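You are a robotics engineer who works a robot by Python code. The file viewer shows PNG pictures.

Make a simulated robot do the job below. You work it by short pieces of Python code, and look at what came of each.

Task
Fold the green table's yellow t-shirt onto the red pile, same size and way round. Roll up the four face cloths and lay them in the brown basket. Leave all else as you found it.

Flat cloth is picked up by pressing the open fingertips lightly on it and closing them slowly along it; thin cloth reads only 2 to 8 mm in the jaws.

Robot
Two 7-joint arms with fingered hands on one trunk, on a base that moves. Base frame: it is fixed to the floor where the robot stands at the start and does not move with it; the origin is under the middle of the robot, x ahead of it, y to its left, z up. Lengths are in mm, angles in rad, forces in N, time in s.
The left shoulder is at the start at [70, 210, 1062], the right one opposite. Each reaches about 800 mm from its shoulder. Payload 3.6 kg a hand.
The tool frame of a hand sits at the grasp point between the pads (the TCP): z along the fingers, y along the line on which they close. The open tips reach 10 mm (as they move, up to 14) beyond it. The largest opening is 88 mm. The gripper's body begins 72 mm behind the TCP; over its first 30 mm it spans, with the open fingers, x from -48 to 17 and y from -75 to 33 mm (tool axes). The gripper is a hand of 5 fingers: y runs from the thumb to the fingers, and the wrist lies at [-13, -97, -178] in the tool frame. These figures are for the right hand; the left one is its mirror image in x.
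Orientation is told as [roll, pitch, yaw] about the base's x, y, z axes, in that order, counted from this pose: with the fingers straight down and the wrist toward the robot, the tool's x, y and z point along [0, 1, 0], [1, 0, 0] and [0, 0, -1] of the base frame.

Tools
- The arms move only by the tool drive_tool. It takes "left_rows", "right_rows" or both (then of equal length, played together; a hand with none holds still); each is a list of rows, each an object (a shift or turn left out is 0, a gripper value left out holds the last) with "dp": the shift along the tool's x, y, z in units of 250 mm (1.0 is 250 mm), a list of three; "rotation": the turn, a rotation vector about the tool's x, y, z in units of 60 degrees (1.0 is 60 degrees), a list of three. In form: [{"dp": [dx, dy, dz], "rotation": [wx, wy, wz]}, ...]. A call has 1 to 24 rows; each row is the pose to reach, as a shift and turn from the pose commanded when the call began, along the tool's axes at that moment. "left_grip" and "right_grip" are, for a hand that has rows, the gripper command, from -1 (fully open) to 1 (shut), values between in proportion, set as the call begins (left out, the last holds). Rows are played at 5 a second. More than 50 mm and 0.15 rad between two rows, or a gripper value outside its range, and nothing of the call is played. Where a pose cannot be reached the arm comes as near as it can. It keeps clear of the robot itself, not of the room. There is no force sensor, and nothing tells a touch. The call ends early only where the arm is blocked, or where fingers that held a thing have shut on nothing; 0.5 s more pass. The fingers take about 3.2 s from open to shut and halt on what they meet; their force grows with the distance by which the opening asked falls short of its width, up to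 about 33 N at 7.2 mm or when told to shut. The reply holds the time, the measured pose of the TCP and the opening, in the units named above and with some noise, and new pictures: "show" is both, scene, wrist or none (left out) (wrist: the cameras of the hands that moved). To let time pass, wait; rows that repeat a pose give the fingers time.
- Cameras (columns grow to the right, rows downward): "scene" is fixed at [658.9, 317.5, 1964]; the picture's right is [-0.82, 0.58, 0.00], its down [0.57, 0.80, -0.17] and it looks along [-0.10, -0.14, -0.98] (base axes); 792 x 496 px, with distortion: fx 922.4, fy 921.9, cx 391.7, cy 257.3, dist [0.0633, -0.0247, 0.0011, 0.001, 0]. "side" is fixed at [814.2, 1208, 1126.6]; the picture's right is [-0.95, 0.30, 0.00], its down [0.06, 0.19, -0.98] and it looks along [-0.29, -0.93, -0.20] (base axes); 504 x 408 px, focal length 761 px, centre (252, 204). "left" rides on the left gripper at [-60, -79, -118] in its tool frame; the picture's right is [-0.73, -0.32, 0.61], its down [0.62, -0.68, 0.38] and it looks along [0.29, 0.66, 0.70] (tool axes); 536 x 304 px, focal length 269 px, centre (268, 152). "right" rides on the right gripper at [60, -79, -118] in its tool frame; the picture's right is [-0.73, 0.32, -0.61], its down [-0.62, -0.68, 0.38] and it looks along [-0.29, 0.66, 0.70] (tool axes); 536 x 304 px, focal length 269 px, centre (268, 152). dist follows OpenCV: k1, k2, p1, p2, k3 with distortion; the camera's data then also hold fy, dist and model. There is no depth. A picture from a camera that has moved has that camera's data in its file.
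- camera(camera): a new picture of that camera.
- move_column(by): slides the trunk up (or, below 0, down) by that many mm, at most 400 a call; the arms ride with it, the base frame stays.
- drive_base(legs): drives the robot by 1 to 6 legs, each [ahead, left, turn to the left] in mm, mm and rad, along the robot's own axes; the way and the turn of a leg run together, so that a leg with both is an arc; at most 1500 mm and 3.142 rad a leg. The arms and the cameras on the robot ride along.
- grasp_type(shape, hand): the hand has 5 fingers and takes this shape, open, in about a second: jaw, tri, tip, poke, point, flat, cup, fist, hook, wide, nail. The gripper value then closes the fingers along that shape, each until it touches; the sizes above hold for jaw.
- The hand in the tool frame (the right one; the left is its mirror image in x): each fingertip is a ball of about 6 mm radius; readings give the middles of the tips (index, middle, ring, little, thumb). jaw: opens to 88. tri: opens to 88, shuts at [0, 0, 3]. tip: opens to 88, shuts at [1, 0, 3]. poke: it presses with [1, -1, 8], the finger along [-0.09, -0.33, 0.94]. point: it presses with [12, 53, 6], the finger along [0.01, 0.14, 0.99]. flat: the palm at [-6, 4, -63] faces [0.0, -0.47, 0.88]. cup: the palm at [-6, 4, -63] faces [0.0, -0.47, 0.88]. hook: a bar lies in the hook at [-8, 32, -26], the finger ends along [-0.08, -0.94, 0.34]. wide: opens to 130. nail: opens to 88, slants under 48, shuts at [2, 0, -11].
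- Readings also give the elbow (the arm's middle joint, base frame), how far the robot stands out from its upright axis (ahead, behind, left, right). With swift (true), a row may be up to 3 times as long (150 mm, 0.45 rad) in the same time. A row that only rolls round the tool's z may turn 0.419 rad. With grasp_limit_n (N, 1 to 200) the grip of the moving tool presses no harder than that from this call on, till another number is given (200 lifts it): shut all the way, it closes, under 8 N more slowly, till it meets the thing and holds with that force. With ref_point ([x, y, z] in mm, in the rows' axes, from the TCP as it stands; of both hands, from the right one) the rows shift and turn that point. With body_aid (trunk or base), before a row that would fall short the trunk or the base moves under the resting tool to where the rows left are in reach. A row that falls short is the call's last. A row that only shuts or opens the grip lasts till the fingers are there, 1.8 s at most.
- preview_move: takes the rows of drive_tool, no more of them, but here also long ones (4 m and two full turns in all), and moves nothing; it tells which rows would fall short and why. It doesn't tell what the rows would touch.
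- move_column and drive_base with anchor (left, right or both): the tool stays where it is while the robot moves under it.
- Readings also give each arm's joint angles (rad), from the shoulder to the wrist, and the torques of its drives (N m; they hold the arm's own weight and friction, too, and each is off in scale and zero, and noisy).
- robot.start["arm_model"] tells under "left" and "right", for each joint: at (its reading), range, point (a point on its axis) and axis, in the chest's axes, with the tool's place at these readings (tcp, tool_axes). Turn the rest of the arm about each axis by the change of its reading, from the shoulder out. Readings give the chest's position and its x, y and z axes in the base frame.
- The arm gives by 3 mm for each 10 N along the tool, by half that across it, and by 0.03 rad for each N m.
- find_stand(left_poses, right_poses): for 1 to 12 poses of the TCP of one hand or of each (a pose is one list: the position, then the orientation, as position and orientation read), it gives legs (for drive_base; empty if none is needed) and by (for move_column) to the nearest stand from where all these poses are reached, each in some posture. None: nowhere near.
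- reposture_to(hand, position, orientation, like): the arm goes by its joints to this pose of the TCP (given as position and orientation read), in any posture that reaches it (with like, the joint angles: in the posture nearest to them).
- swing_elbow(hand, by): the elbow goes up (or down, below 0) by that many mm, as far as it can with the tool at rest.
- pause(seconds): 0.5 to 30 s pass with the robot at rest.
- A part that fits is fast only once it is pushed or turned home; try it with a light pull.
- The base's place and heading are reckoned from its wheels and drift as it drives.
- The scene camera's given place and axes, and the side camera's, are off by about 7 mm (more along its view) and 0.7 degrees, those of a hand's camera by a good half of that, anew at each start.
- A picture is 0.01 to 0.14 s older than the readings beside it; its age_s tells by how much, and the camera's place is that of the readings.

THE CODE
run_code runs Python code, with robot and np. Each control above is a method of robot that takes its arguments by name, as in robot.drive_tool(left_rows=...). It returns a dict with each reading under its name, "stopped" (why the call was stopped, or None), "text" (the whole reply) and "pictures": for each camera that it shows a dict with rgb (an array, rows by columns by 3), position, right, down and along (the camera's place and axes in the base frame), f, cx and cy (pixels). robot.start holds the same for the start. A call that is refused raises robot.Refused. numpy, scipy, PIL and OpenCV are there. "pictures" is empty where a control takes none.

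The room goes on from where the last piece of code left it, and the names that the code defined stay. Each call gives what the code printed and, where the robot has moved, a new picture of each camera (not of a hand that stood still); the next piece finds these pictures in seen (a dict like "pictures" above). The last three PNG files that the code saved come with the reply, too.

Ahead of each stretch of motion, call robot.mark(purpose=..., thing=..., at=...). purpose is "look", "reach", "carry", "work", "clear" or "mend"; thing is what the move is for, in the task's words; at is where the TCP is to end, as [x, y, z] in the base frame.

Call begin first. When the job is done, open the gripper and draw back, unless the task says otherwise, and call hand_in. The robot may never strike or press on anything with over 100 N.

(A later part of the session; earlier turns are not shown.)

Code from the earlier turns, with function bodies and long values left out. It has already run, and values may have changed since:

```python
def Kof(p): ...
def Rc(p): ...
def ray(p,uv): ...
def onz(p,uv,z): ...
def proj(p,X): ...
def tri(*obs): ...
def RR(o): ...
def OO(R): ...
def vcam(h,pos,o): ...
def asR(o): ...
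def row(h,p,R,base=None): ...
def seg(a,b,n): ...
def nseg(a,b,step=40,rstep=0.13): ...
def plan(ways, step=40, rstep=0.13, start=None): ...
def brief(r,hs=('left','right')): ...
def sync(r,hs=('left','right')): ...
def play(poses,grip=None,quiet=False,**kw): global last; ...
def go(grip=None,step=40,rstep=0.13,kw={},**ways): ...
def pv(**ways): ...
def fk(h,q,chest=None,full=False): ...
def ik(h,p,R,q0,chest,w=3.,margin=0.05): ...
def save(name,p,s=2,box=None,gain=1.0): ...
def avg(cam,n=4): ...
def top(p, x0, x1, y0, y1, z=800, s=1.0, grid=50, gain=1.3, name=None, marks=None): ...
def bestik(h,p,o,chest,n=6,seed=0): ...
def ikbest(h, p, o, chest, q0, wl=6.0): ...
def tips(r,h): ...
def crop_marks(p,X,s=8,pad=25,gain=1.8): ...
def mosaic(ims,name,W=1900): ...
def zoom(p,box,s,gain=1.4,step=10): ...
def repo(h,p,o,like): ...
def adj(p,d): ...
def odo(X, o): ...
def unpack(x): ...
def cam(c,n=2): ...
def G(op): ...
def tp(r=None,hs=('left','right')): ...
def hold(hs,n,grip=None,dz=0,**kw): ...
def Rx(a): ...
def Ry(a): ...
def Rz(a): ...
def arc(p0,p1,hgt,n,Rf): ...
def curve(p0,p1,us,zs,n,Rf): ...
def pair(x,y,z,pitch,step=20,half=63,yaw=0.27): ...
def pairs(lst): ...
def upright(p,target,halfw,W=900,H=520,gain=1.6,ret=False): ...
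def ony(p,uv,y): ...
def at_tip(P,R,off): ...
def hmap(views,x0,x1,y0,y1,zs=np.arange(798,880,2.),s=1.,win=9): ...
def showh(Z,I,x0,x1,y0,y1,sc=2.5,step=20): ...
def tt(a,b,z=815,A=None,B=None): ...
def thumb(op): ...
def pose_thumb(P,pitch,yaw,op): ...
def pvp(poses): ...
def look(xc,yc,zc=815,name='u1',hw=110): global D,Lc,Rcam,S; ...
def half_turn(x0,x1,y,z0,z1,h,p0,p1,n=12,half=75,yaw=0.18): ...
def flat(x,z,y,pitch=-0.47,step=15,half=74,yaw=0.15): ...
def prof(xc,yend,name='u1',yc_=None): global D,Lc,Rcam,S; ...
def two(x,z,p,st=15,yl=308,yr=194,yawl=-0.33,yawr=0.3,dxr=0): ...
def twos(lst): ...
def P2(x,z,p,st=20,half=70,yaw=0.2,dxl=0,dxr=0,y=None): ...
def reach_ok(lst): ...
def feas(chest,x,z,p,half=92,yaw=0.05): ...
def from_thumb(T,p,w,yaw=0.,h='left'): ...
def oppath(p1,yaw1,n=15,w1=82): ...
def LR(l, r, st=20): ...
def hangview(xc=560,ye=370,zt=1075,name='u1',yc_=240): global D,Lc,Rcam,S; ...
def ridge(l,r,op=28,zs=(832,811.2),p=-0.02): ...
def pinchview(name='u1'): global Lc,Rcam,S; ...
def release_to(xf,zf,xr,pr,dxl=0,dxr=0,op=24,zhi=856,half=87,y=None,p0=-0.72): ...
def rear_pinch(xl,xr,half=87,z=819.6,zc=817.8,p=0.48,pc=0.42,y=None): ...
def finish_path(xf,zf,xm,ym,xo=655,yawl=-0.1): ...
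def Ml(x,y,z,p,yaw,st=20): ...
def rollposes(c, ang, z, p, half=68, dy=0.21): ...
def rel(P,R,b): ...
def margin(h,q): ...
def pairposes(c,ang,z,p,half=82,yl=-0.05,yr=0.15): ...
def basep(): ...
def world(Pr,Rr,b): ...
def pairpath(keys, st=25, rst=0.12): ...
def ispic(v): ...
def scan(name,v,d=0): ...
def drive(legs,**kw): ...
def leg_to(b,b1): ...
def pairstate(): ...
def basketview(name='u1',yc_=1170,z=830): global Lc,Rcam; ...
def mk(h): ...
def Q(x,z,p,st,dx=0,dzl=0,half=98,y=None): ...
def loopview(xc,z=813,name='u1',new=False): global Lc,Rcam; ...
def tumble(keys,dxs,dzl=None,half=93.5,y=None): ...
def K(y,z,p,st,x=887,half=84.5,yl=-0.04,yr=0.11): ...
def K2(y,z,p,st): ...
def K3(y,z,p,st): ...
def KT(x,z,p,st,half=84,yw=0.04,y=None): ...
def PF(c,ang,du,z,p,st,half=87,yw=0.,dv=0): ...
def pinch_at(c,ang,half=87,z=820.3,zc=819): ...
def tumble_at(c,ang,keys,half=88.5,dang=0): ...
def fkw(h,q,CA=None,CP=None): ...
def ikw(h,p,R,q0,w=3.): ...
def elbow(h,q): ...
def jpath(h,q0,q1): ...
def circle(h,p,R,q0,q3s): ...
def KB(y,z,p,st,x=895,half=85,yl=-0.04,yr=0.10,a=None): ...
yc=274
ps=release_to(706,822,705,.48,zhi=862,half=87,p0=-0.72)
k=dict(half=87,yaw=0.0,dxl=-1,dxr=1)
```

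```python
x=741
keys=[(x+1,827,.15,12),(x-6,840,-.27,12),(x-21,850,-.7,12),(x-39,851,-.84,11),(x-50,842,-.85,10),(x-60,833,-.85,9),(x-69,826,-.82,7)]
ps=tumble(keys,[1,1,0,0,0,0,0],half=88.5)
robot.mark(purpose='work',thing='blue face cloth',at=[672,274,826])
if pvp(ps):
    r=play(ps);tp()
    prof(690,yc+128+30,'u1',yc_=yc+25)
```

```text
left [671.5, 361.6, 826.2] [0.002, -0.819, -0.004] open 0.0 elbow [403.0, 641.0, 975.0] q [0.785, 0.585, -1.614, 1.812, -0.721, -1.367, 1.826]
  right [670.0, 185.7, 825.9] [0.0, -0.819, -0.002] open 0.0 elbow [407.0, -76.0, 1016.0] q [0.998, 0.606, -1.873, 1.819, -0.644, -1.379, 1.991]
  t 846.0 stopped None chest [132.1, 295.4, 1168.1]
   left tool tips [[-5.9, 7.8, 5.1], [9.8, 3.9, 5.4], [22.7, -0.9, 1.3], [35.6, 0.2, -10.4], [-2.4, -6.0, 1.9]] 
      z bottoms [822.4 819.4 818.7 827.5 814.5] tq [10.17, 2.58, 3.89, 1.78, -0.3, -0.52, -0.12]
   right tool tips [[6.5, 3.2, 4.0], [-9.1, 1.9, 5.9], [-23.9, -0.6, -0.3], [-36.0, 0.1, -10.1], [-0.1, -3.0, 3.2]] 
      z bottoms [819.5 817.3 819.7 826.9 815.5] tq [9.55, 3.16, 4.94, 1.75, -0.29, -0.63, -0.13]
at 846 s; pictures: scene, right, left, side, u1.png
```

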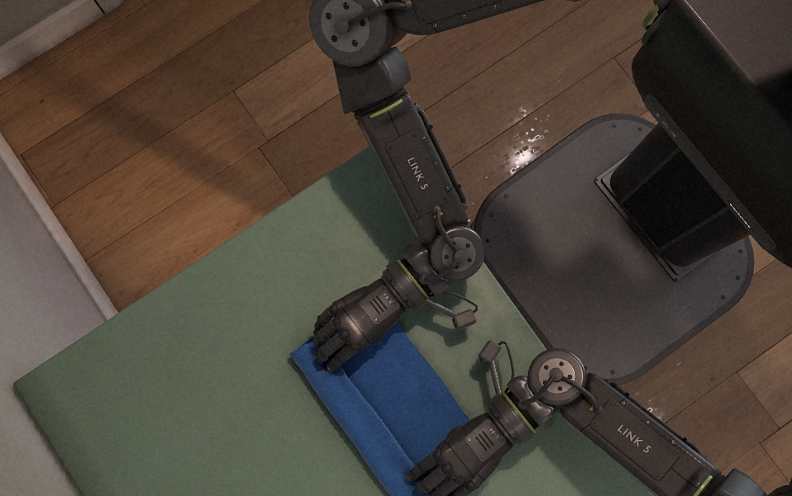

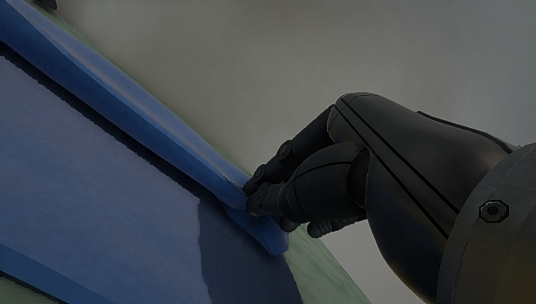

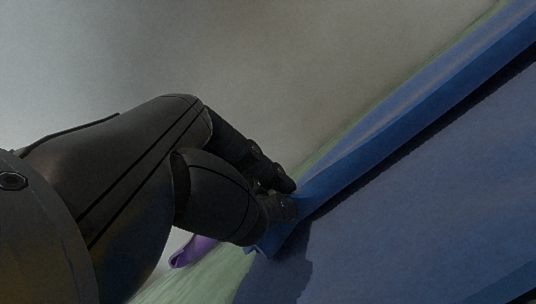

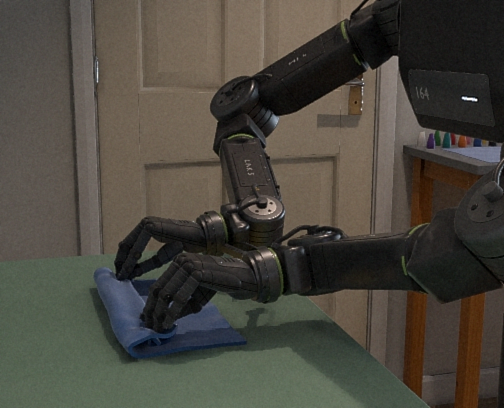

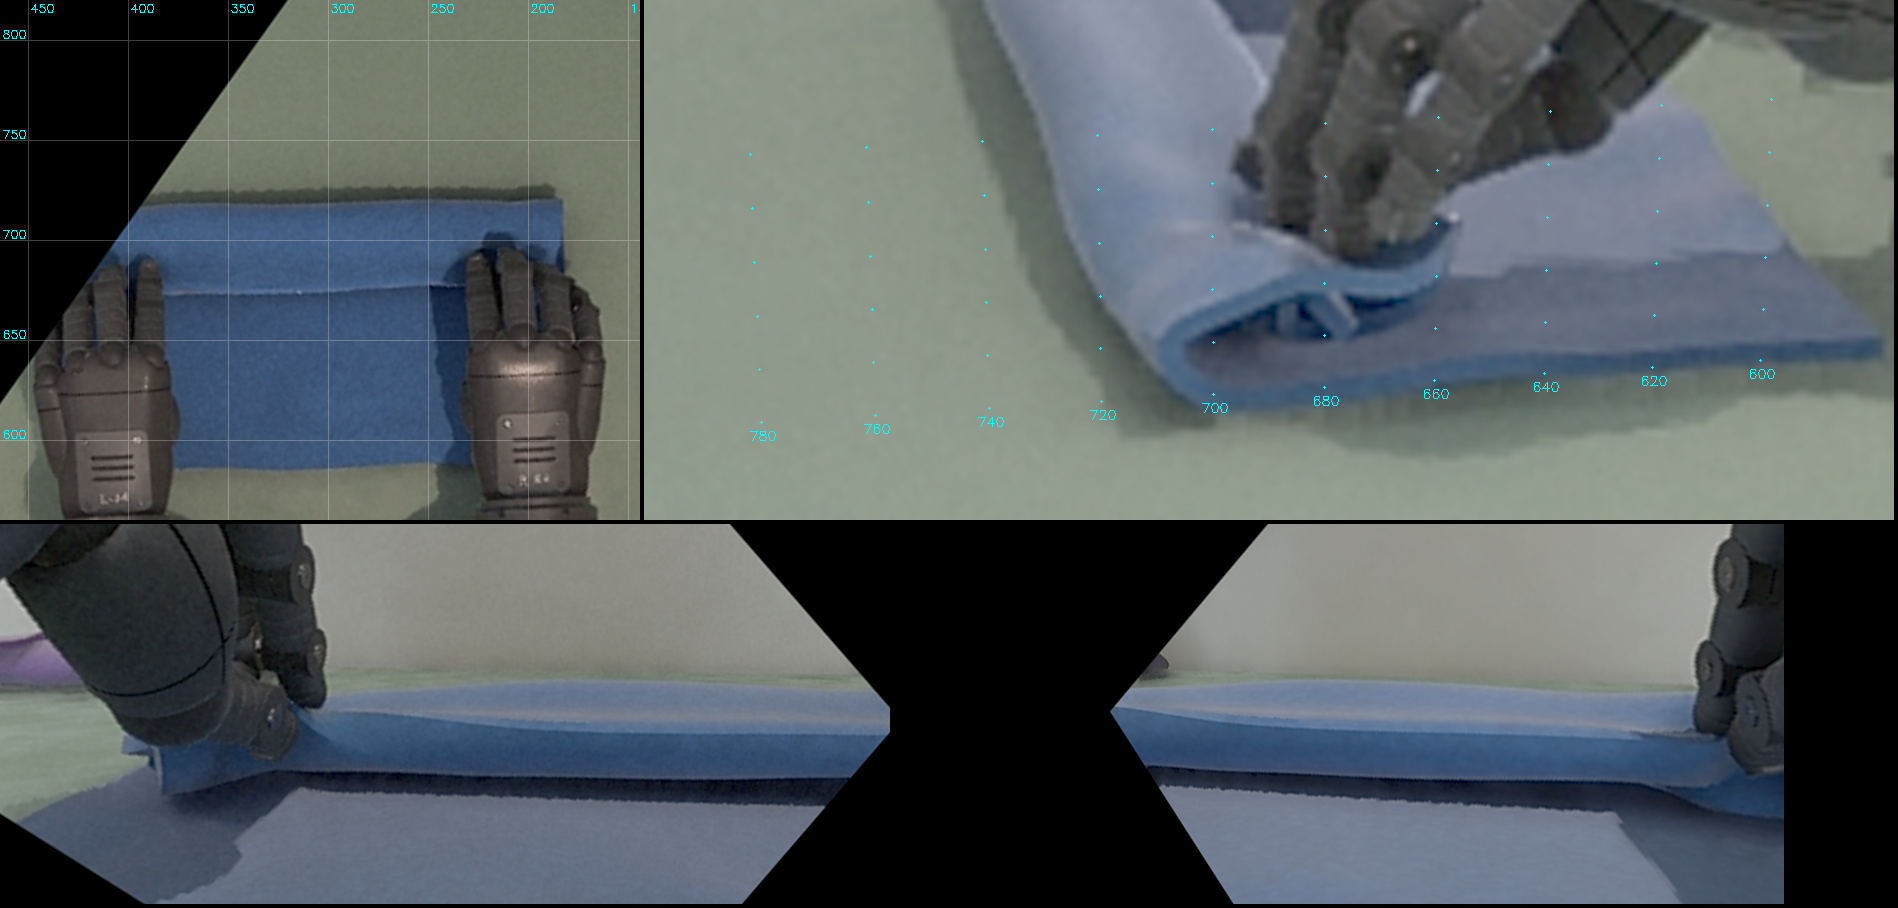

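```python
ps=release_to(672,826,709,.48,zhi=860,half=87,p0=-0.8)
robot.mark(purpose='reach',thing='blue face cloth',at=[712,274,855])
if pvp(ps):
    play(ps,{'left':G(26),'right':G(26)},quiet=True)
    r=drive([[-48,-1.5,0]],anchor='both');brief(r)
    prof(690,yc+128+30,'u1',yc_=yc+25);loopview(695,817,'u2')
```

```text
base [79.5, 298.1, -0.032] stopped None t 851.5
  left [712.9, 361.3, 853.9] [0.002, 0.482, 0.0] open 27.7 elbow [457.0, 525.0, 1093.0] q [1.304, 0.197, -1.393, 0.819, 1.192, -1.349, 0.66]
  right [712.3, 187.3, 854.0] [0.002, 0.478, -0.002] open 27.7 elbow [444.0, 49.0, 1109.0] q [1.374, 0.175, -1.564, 0.754, 1.363, -1.265, 0.576]
  t 851.5 stopped None chest [86.5, 296.1, 1168.5]
at 851 s; pictures: scene, right, left, side, u1.png, u2.png
```

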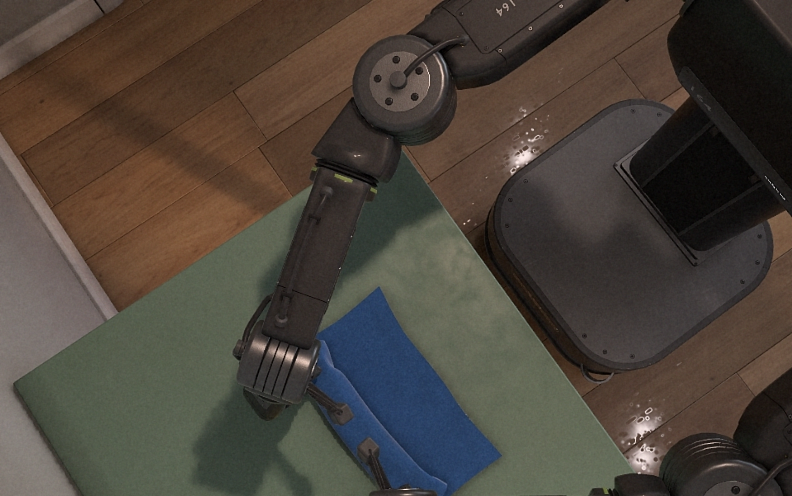

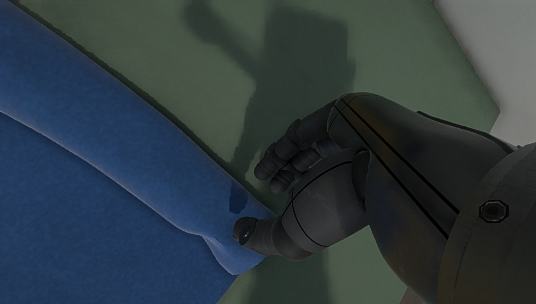

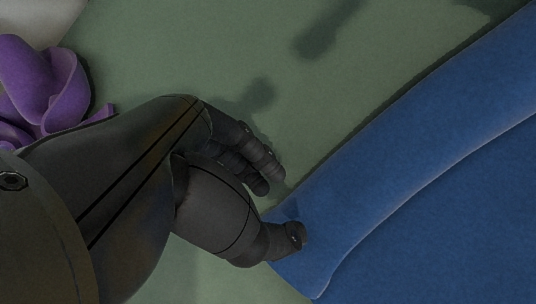

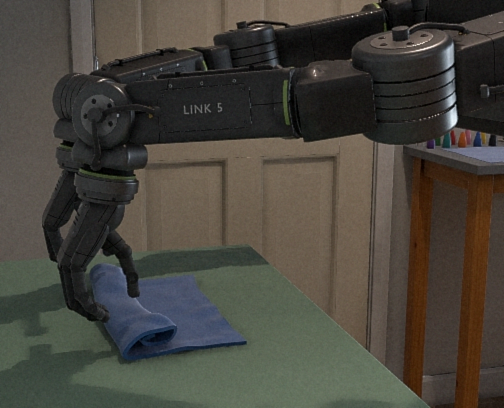

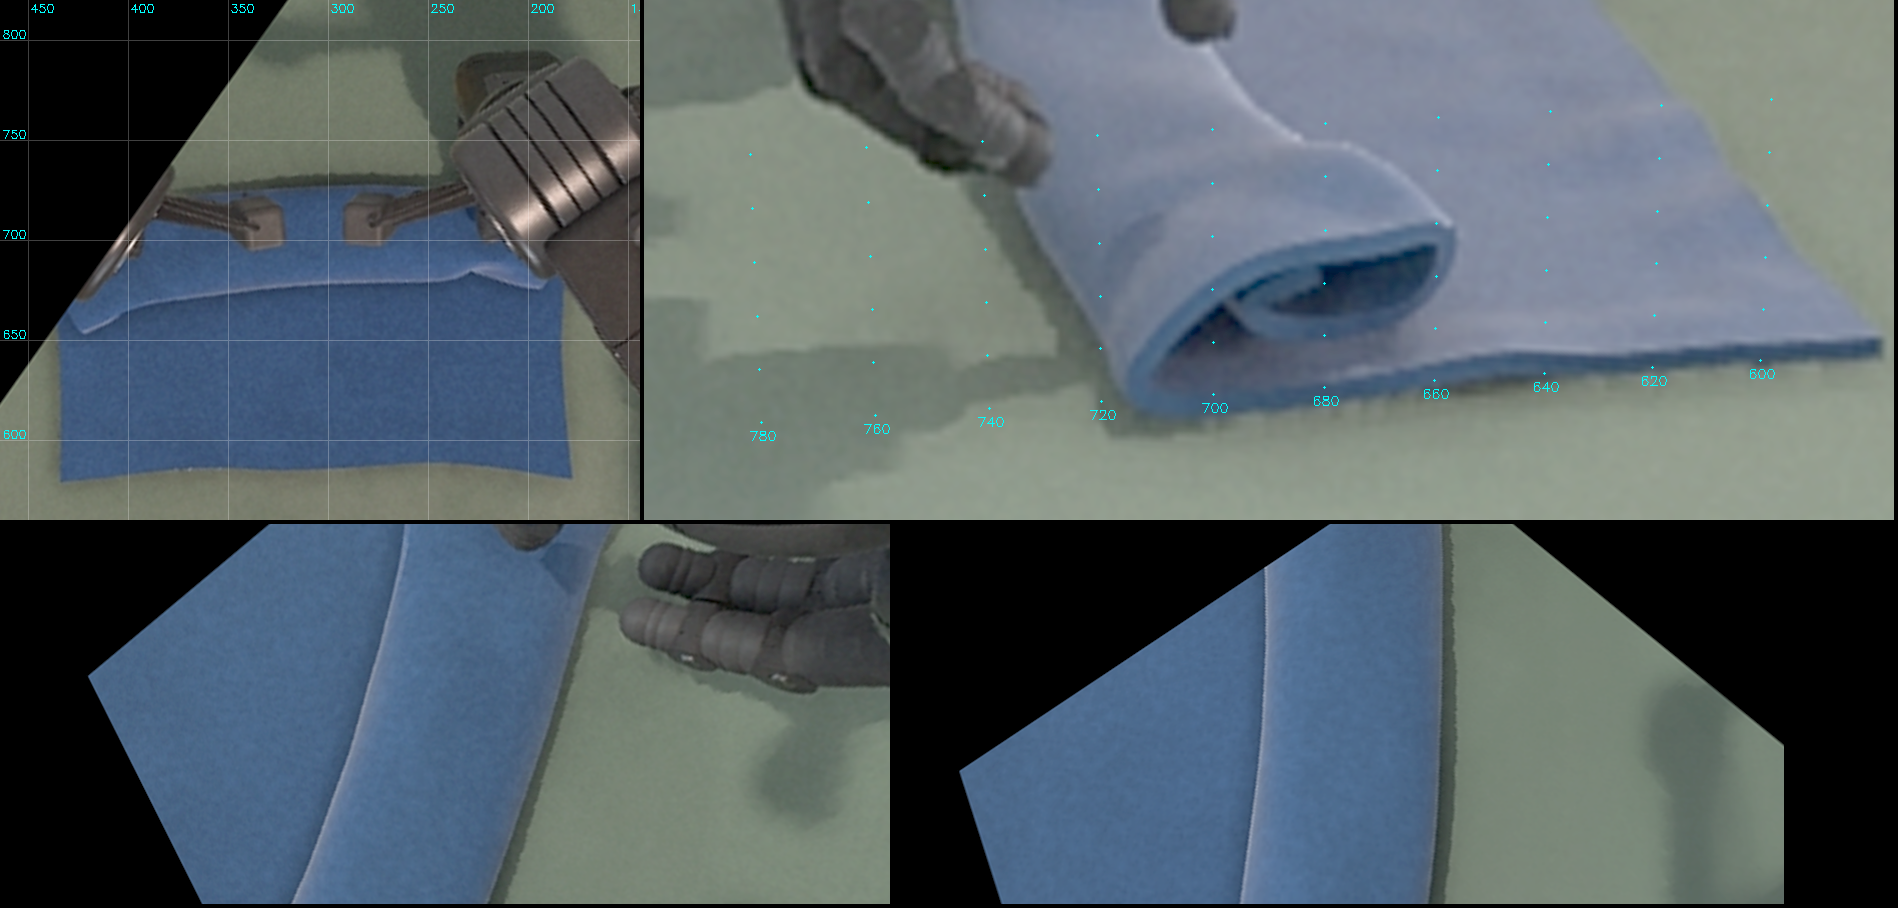

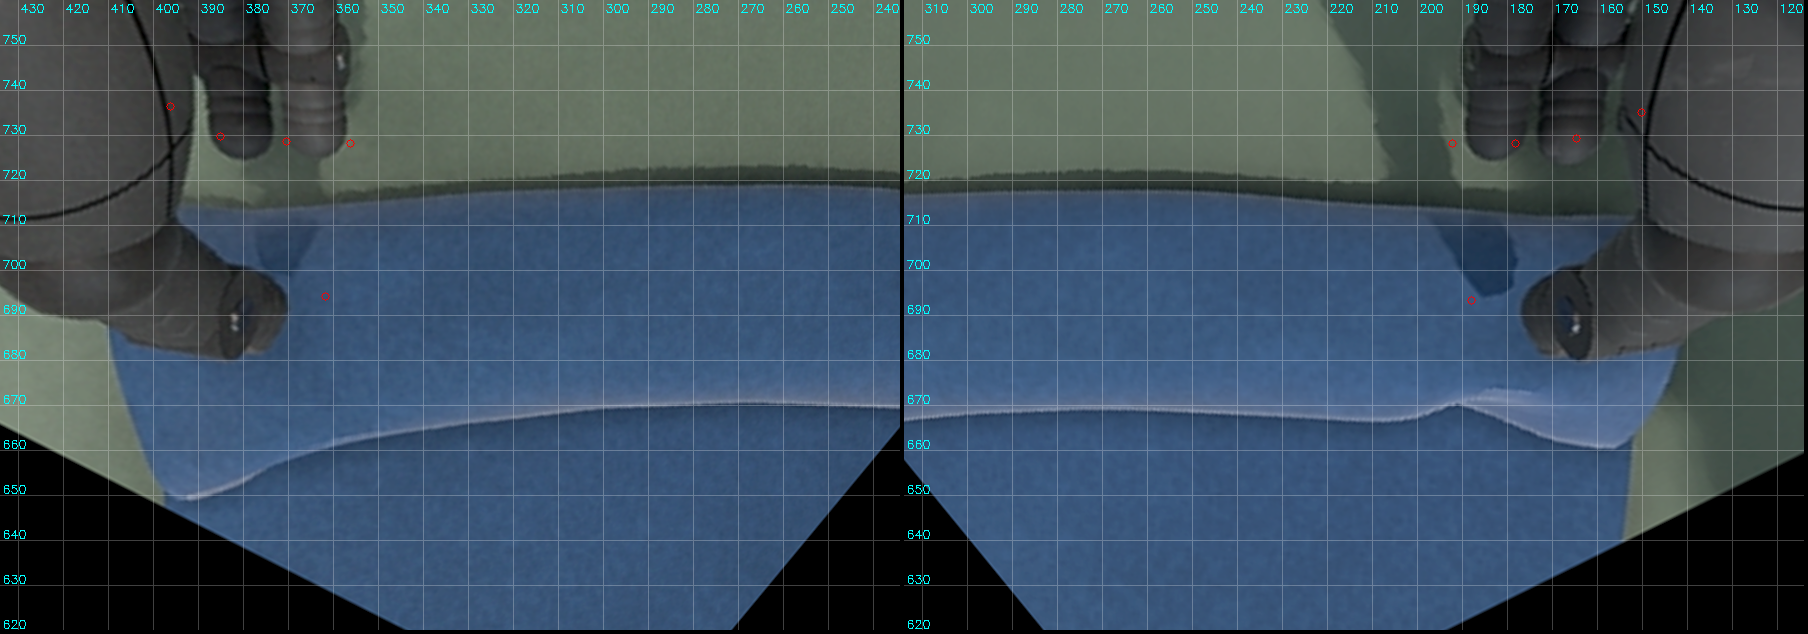

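```python
robot.mark(purpose='reach',thing='blue face cloth',at=[703,274,818])
k=dict(half=87,yaw=0.0)
if pvp(plan(twos([P2(705,836,.48,11,**k),P2(703,819.6,.48,7,**k),P2(703,817.8,.42,7,**k)]))):
    r=rear_pinch(703,703.5,half=87,z=819.8,zc=818.2)
    prof(690,yc+128+30,'u1',yc_=yc+25)
```

```text
left [702.8, 361.2, 819.7] [0.0, 0.421, -0.002] open 0.0 elbow [452.0, 543.0, 1080.0] q [1.271, 0.257, -1.497, 0.942, 1.176, -1.23, 0.77]
  right [702.5, 187.2, 818.8] [0.0, 0.422, -0.002] open 0.0 elbow [438.0, 31.0, 1091.0] q [1.316, 0.232, -1.593, 0.878, 1.285, -1.171, 0.675]
  t 854.5 stopped None chest [85.6, 296.1, 1167.9]
   left tool tips [[-6.6, 7.3, 4.6], [9.6, 1.2, 5.0], [22.8, -1.3, 1.7], [36.2, 1.1, -10.4], [-0.2, -14.0, 3.3]] 
      z bottoms [806.5 808.6 812.7 822.7 816.4] tq [14.48, 0.03, 3.08, 0.11, -0.05, -0.12, -0.13]
   right tool tips [[5.6, 4.5, 4.1], [-9.7, 2.0, 5.3], [-23.1, -0.6, 1.2], [-35.3, 0.9, -9.8], [-0.3, -18.1, 4.2]] 
      z bottoms [807.2 807.1 812.  821.4 816.4] tq [13.64, 0.23, 3.86, 0.08, -0.07, -0.04, -0.09]
at 855 s; pictures: scene, right, left, side, u1.png
```

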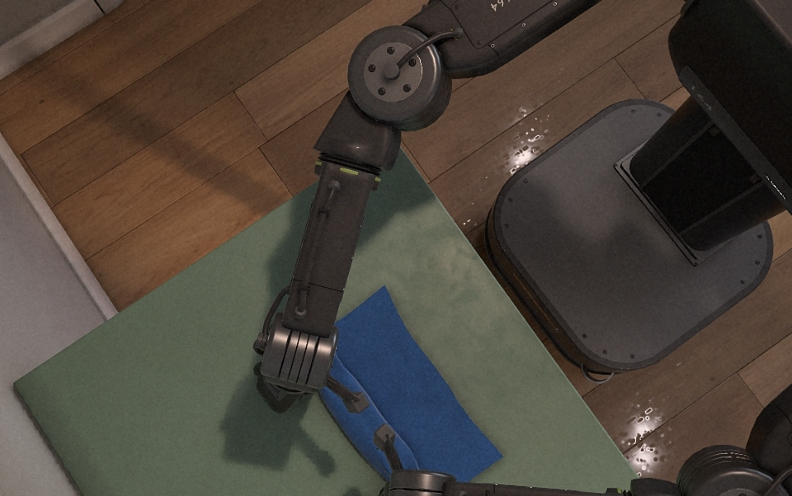

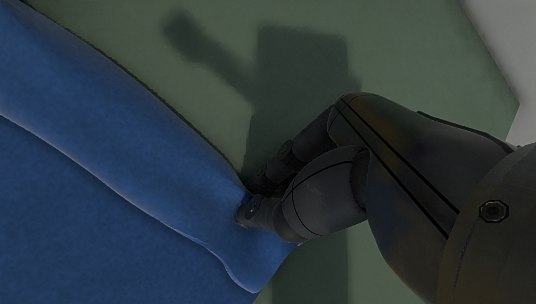

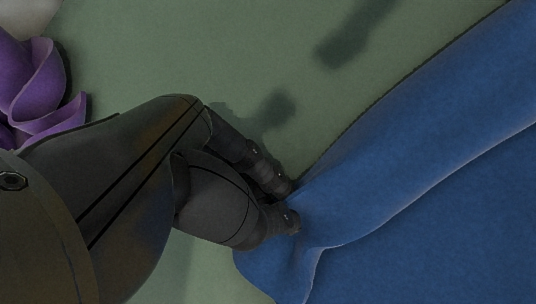

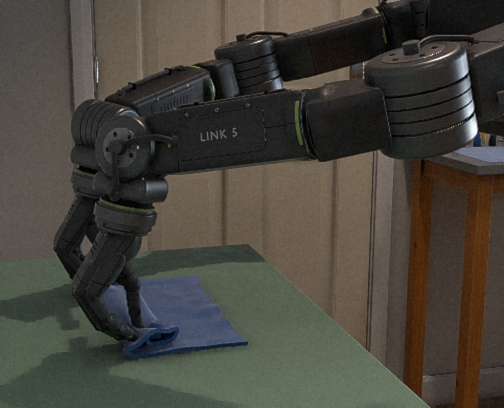

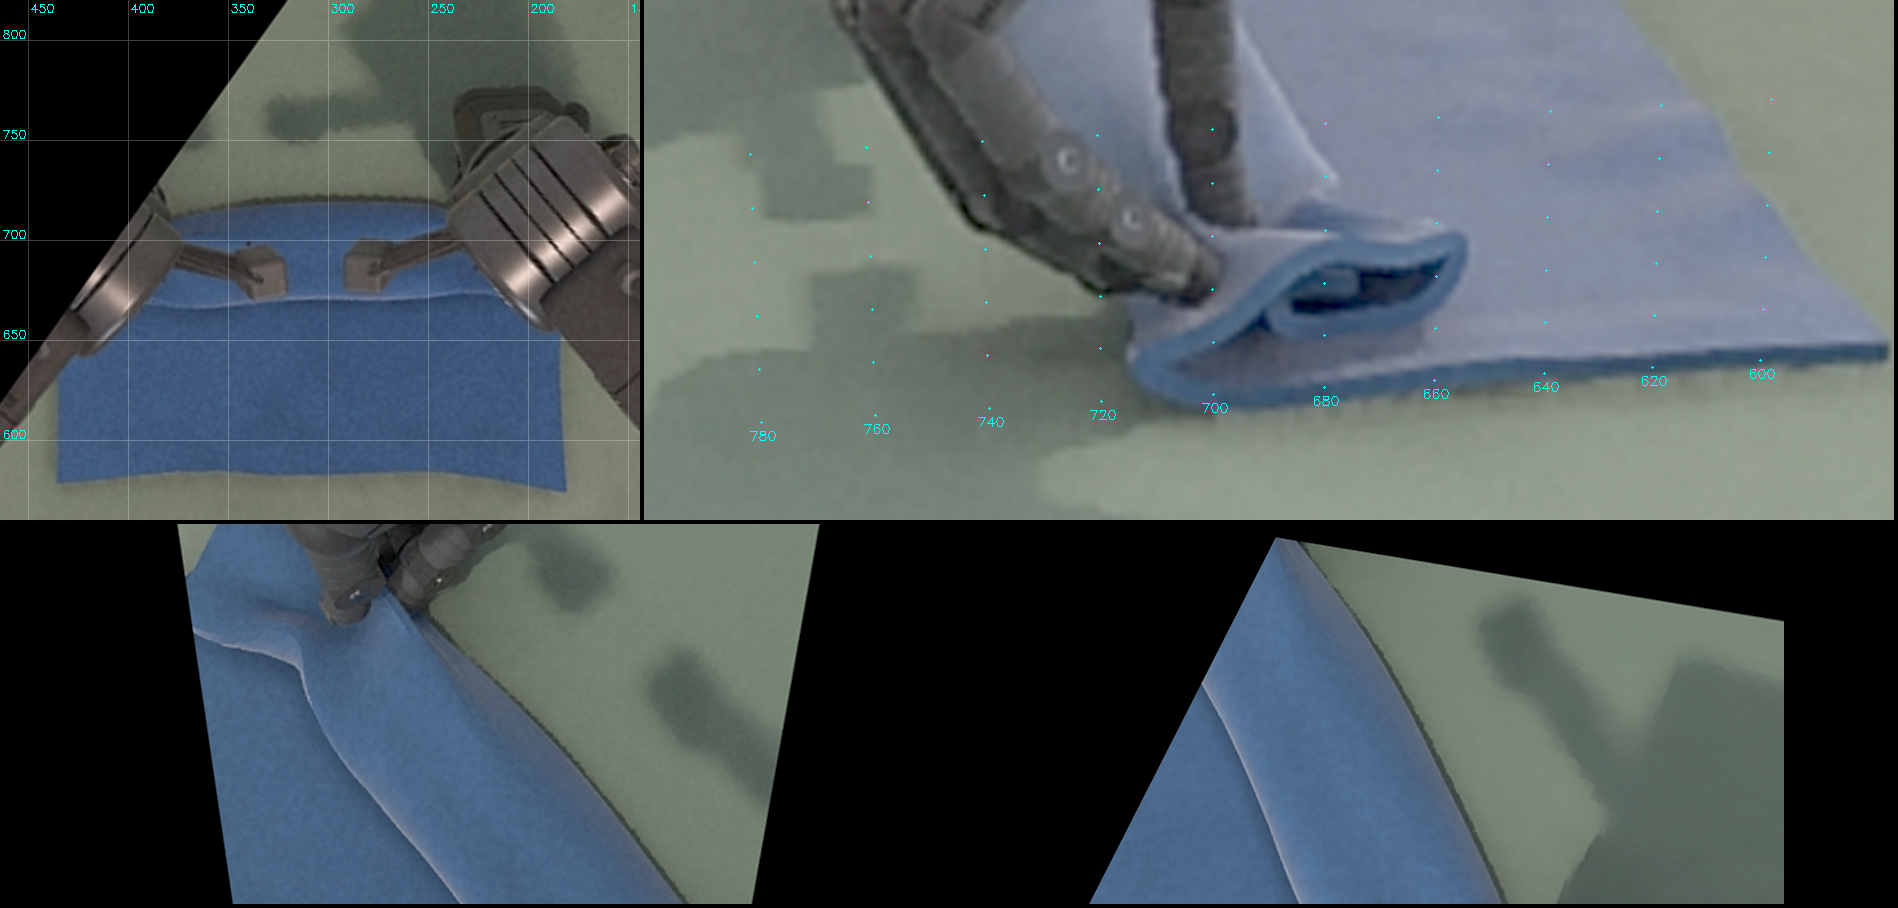

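```python
x=703
keys=[(x+1,828,.15,12),(x-6,841,-.27,12),(x-22,851,-.7,12),(x-40,852,-.84,11),(x-51,843,-.85,10),(x-61,834,-.85,9),(x-71,827,-.82,7)]
ps=tumble(keys,[0,0,0,0,0,0,0],half=88.5)
robot.mark(purpose='work',thing='blue face cloth',at=[632,274,827])
if pvp(ps):
    r=play(ps);tp()
    prof(650,yc+128+30,'u1',yc_=yc+25)
```

```text
left [630.8, 362.2, 828.0] [-0.005, -0.82, 0.0] open 0.0 elbow [345.0, 641.0, 966.0] q [0.723, 0.581, -1.518, 1.794, -0.75, -1.307, 1.785]
  right [631.2, 185.0, 828.0] [0.002, -0.822, 0.0] open 0.0 elbow [325.0, -80.0, 981.0] q [0.782, 0.63, -1.576, 1.794, -0.744, -1.229, 1.843]
  t 859.3 stopped None chest [84.3, 296.0, 1169.0]
   left tool tips [[-4.6, 4.9, 4.3], [9.5, 4.2, 6.1], [22.8, -1.3, 1.7], [36.7, 0.3, -10.0], [0.2, -8.2, 2.0]] 
      z bottoms [822.7 820.9 819.8 828.9 814.6] tq [8.76, 2.92, 3.41, 2.28, -0.37, -0.43, -0.12]
   right tool tips [[5.9, 6.8, 5.7], [-9.8, 4.1, 5.9], [-22.7, -2.0, -0.8], [-35.9, 0.3, -9.8], [3.7, -6.7, 2.0]] 
      z bottoms [823.1 821.  821.  828.8 815.7] tq [8.94, 2.64, 4.11, 2.57, -0.56, -0.45, 0.0]
at 859 s; pictures: scene, right, left, side, u1.png
```

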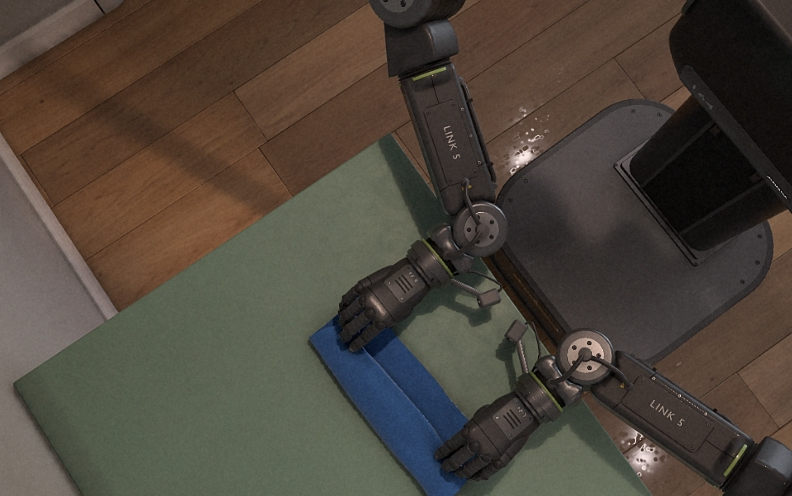

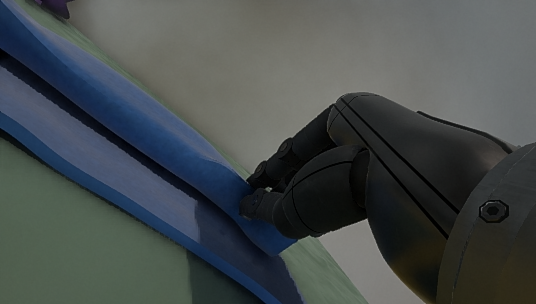

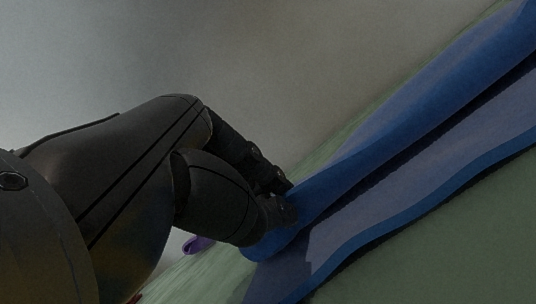

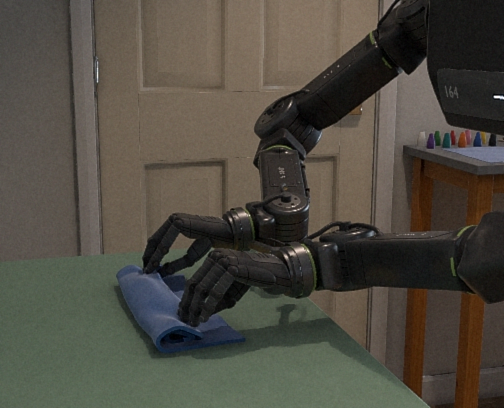

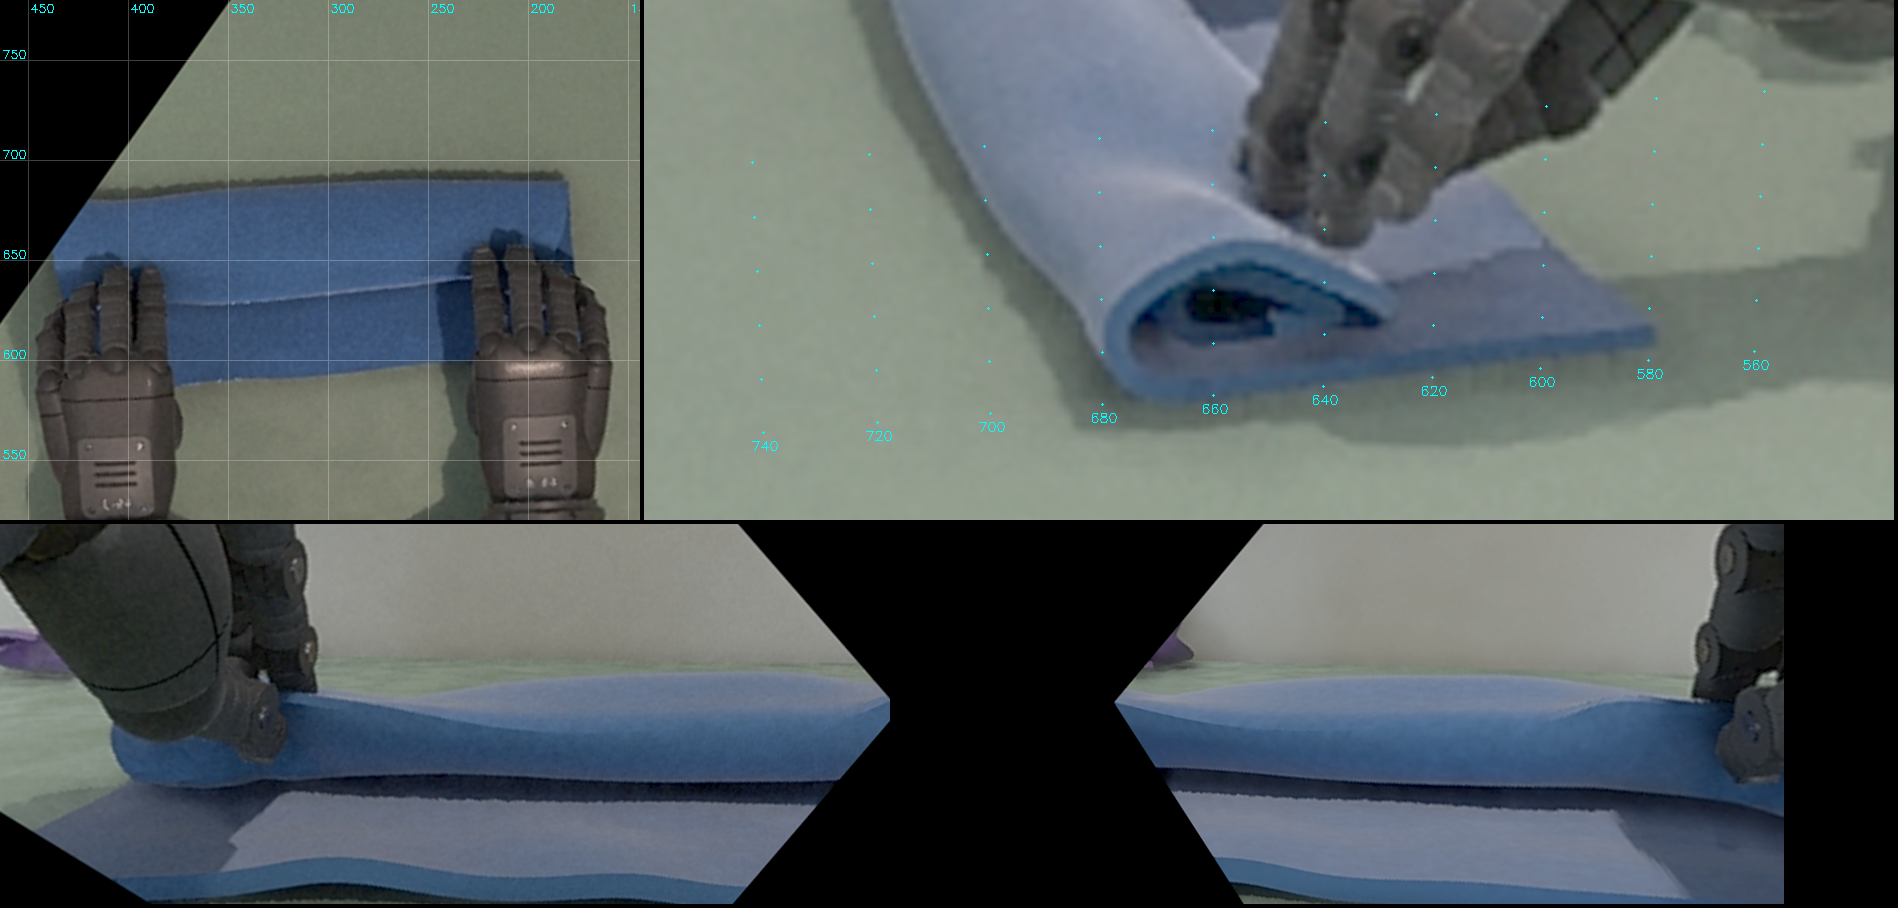

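```python
ps=release_to(632,827,678,.48,zhi=863,half=87,p0=-0.8)
robot.mark(purpose='reach',thing='blue face cloth',at=[681,274,858])
if pvp(ps):
    play(ps,{'left':G(27),'right':G(27)},quiet=True)
    r=drive([[-40,-1.2,0]],anchor='both');brief(r)
    prof(650,yc+128+30,'u1',yc_=yc+25);loopview(660,819,'u2')
```

```text
base [39.1, 297.8, -0.036] stopped None t 865.1
  left [679.7, 361.0, 858.5] [-0.002, 0.478, -0.004] open 29.2 elbow [418.0, 516.0, 1098.0] q [1.323, 0.166, -1.398, 0.745, 1.211, -1.339, 0.621]
  right [680.1, 187.3, 858.6] [0.0, 0.48, 0.002] open 28.5 elbow [405.0, 64.0, 1109.0] q [1.372, 0.124, -1.524, 0.648, 1.351, -1.278, 0.51]
  t 865.1 stopped None chest [45.3, 296.6, 1168.3]
at 865 s; pictures: scene, right, left, side, u1.png, u2.png
```

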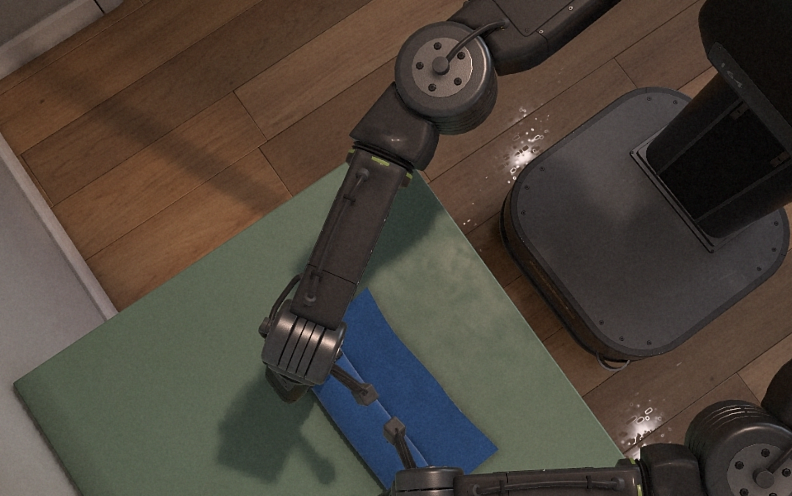

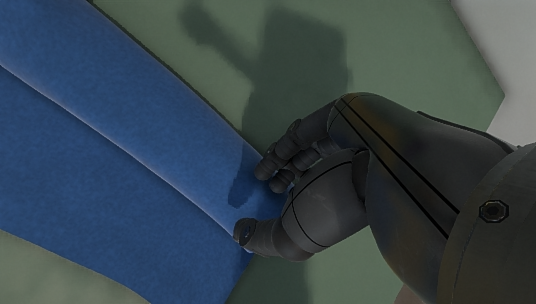

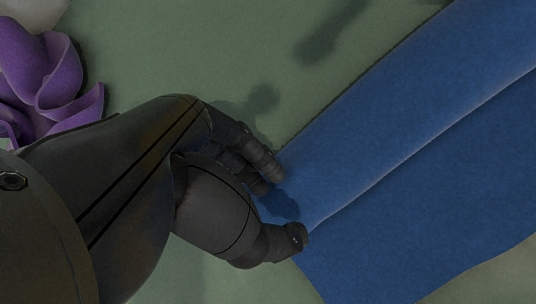

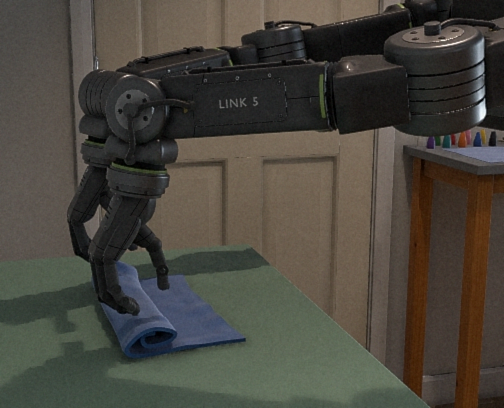

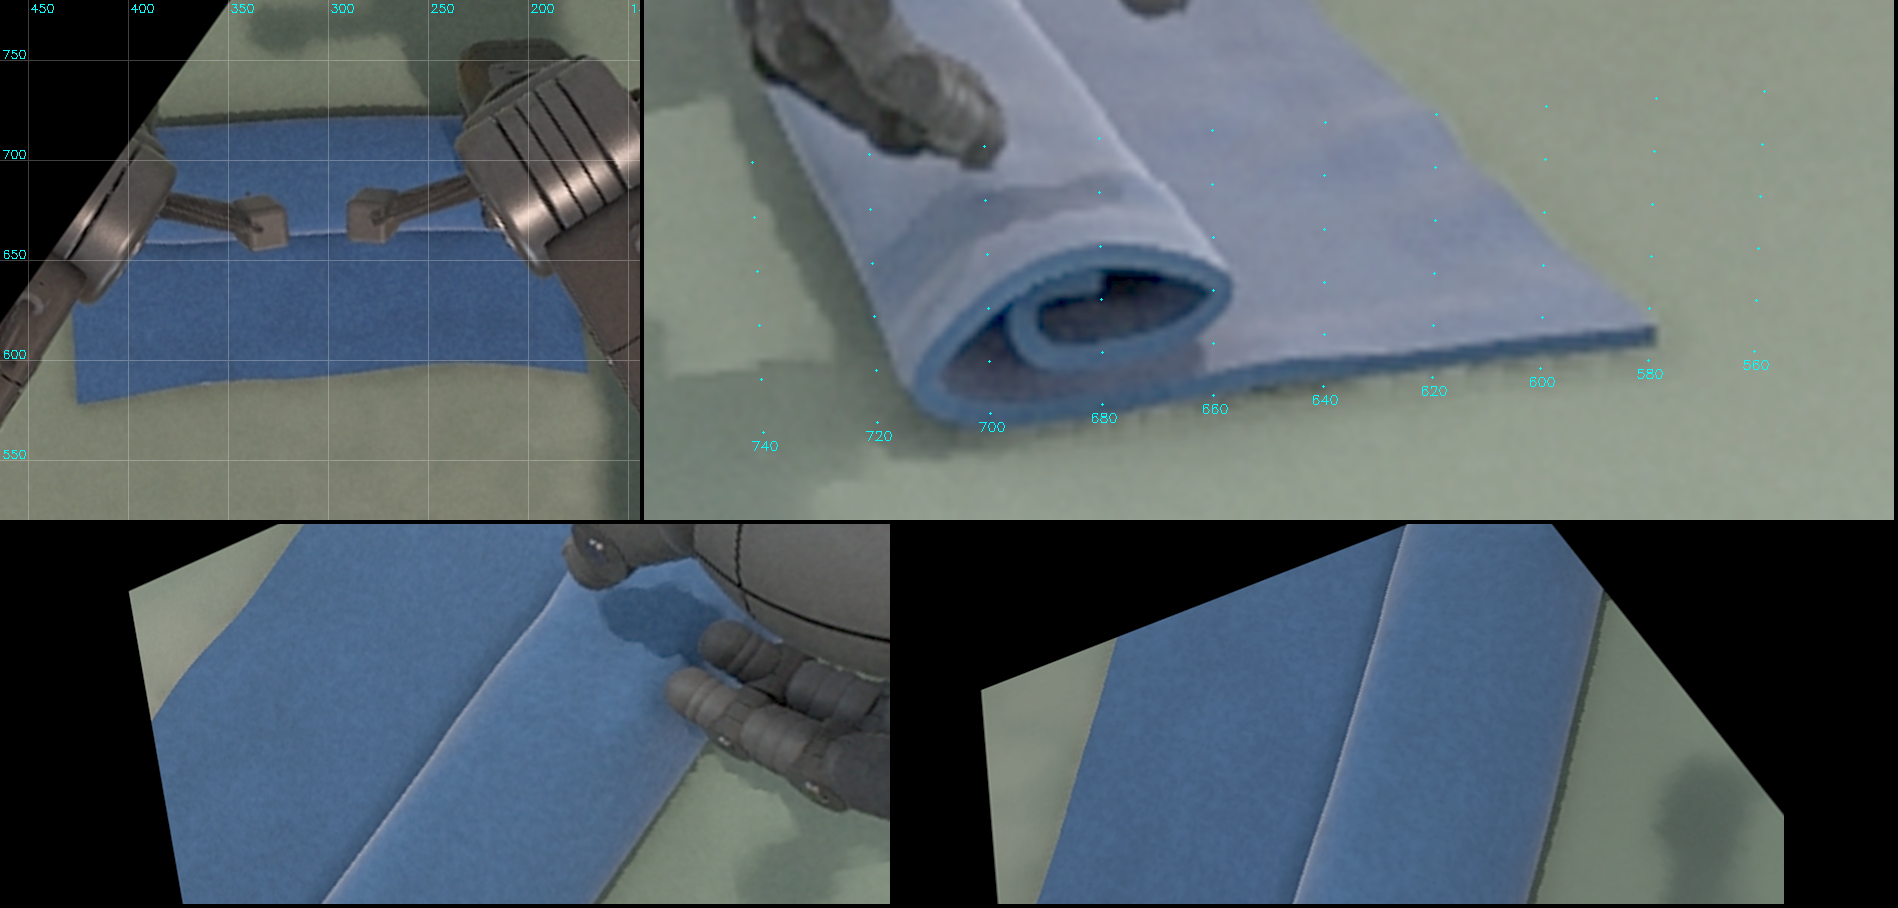

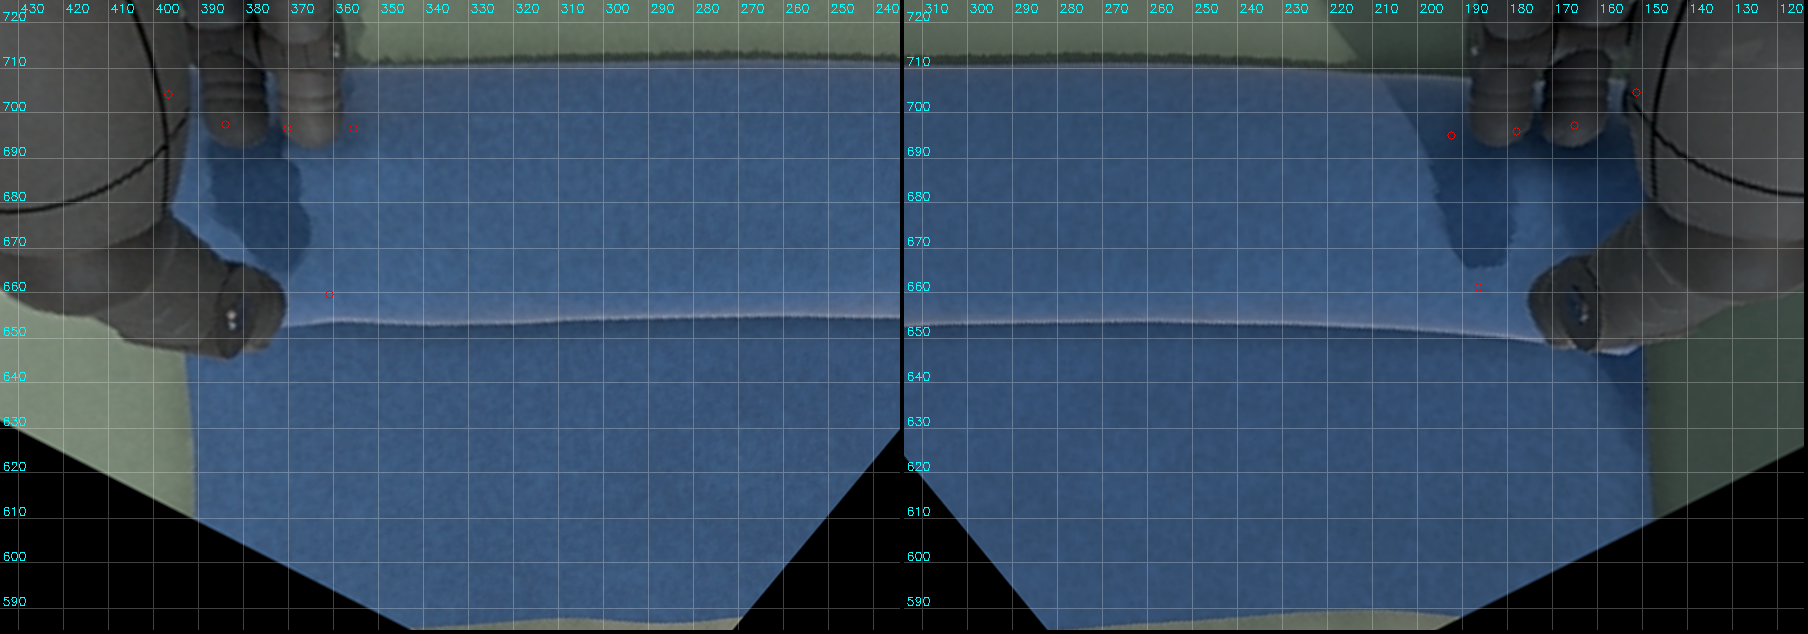

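```python
robot.mark(purpose='mend',thing='blue face cloth',at=[704,274,817])
r=drive([[27,1,0]]);brief(r)
loopview(685,812,'u2',new=True)
```

```text
base [71.0, 292.9, -0.034] stopped None t 866.4
  left [708.1, 361.3, 857.1] [-0.002, 0.482, -0.003] open 29.2 elbow [445.0, 516.0, 1098.0] q [1.323, 0.164, -1.398, 0.742, 1.211, -1.337, 0.62]
  right [708.3, 188.0, 857.2] [0.002, 0.482, 0.002] open 28.5 elbow [432.0, 65.0, 1109.0] q [1.372, 0.122, -1.524, 0.644, 1.353, -1.278, 0.508]
  t 866.4 stopped None chest [74.0, 297.1, 1168.3]
at 866 s; pictures: scene, right, left, side, u2.png
```

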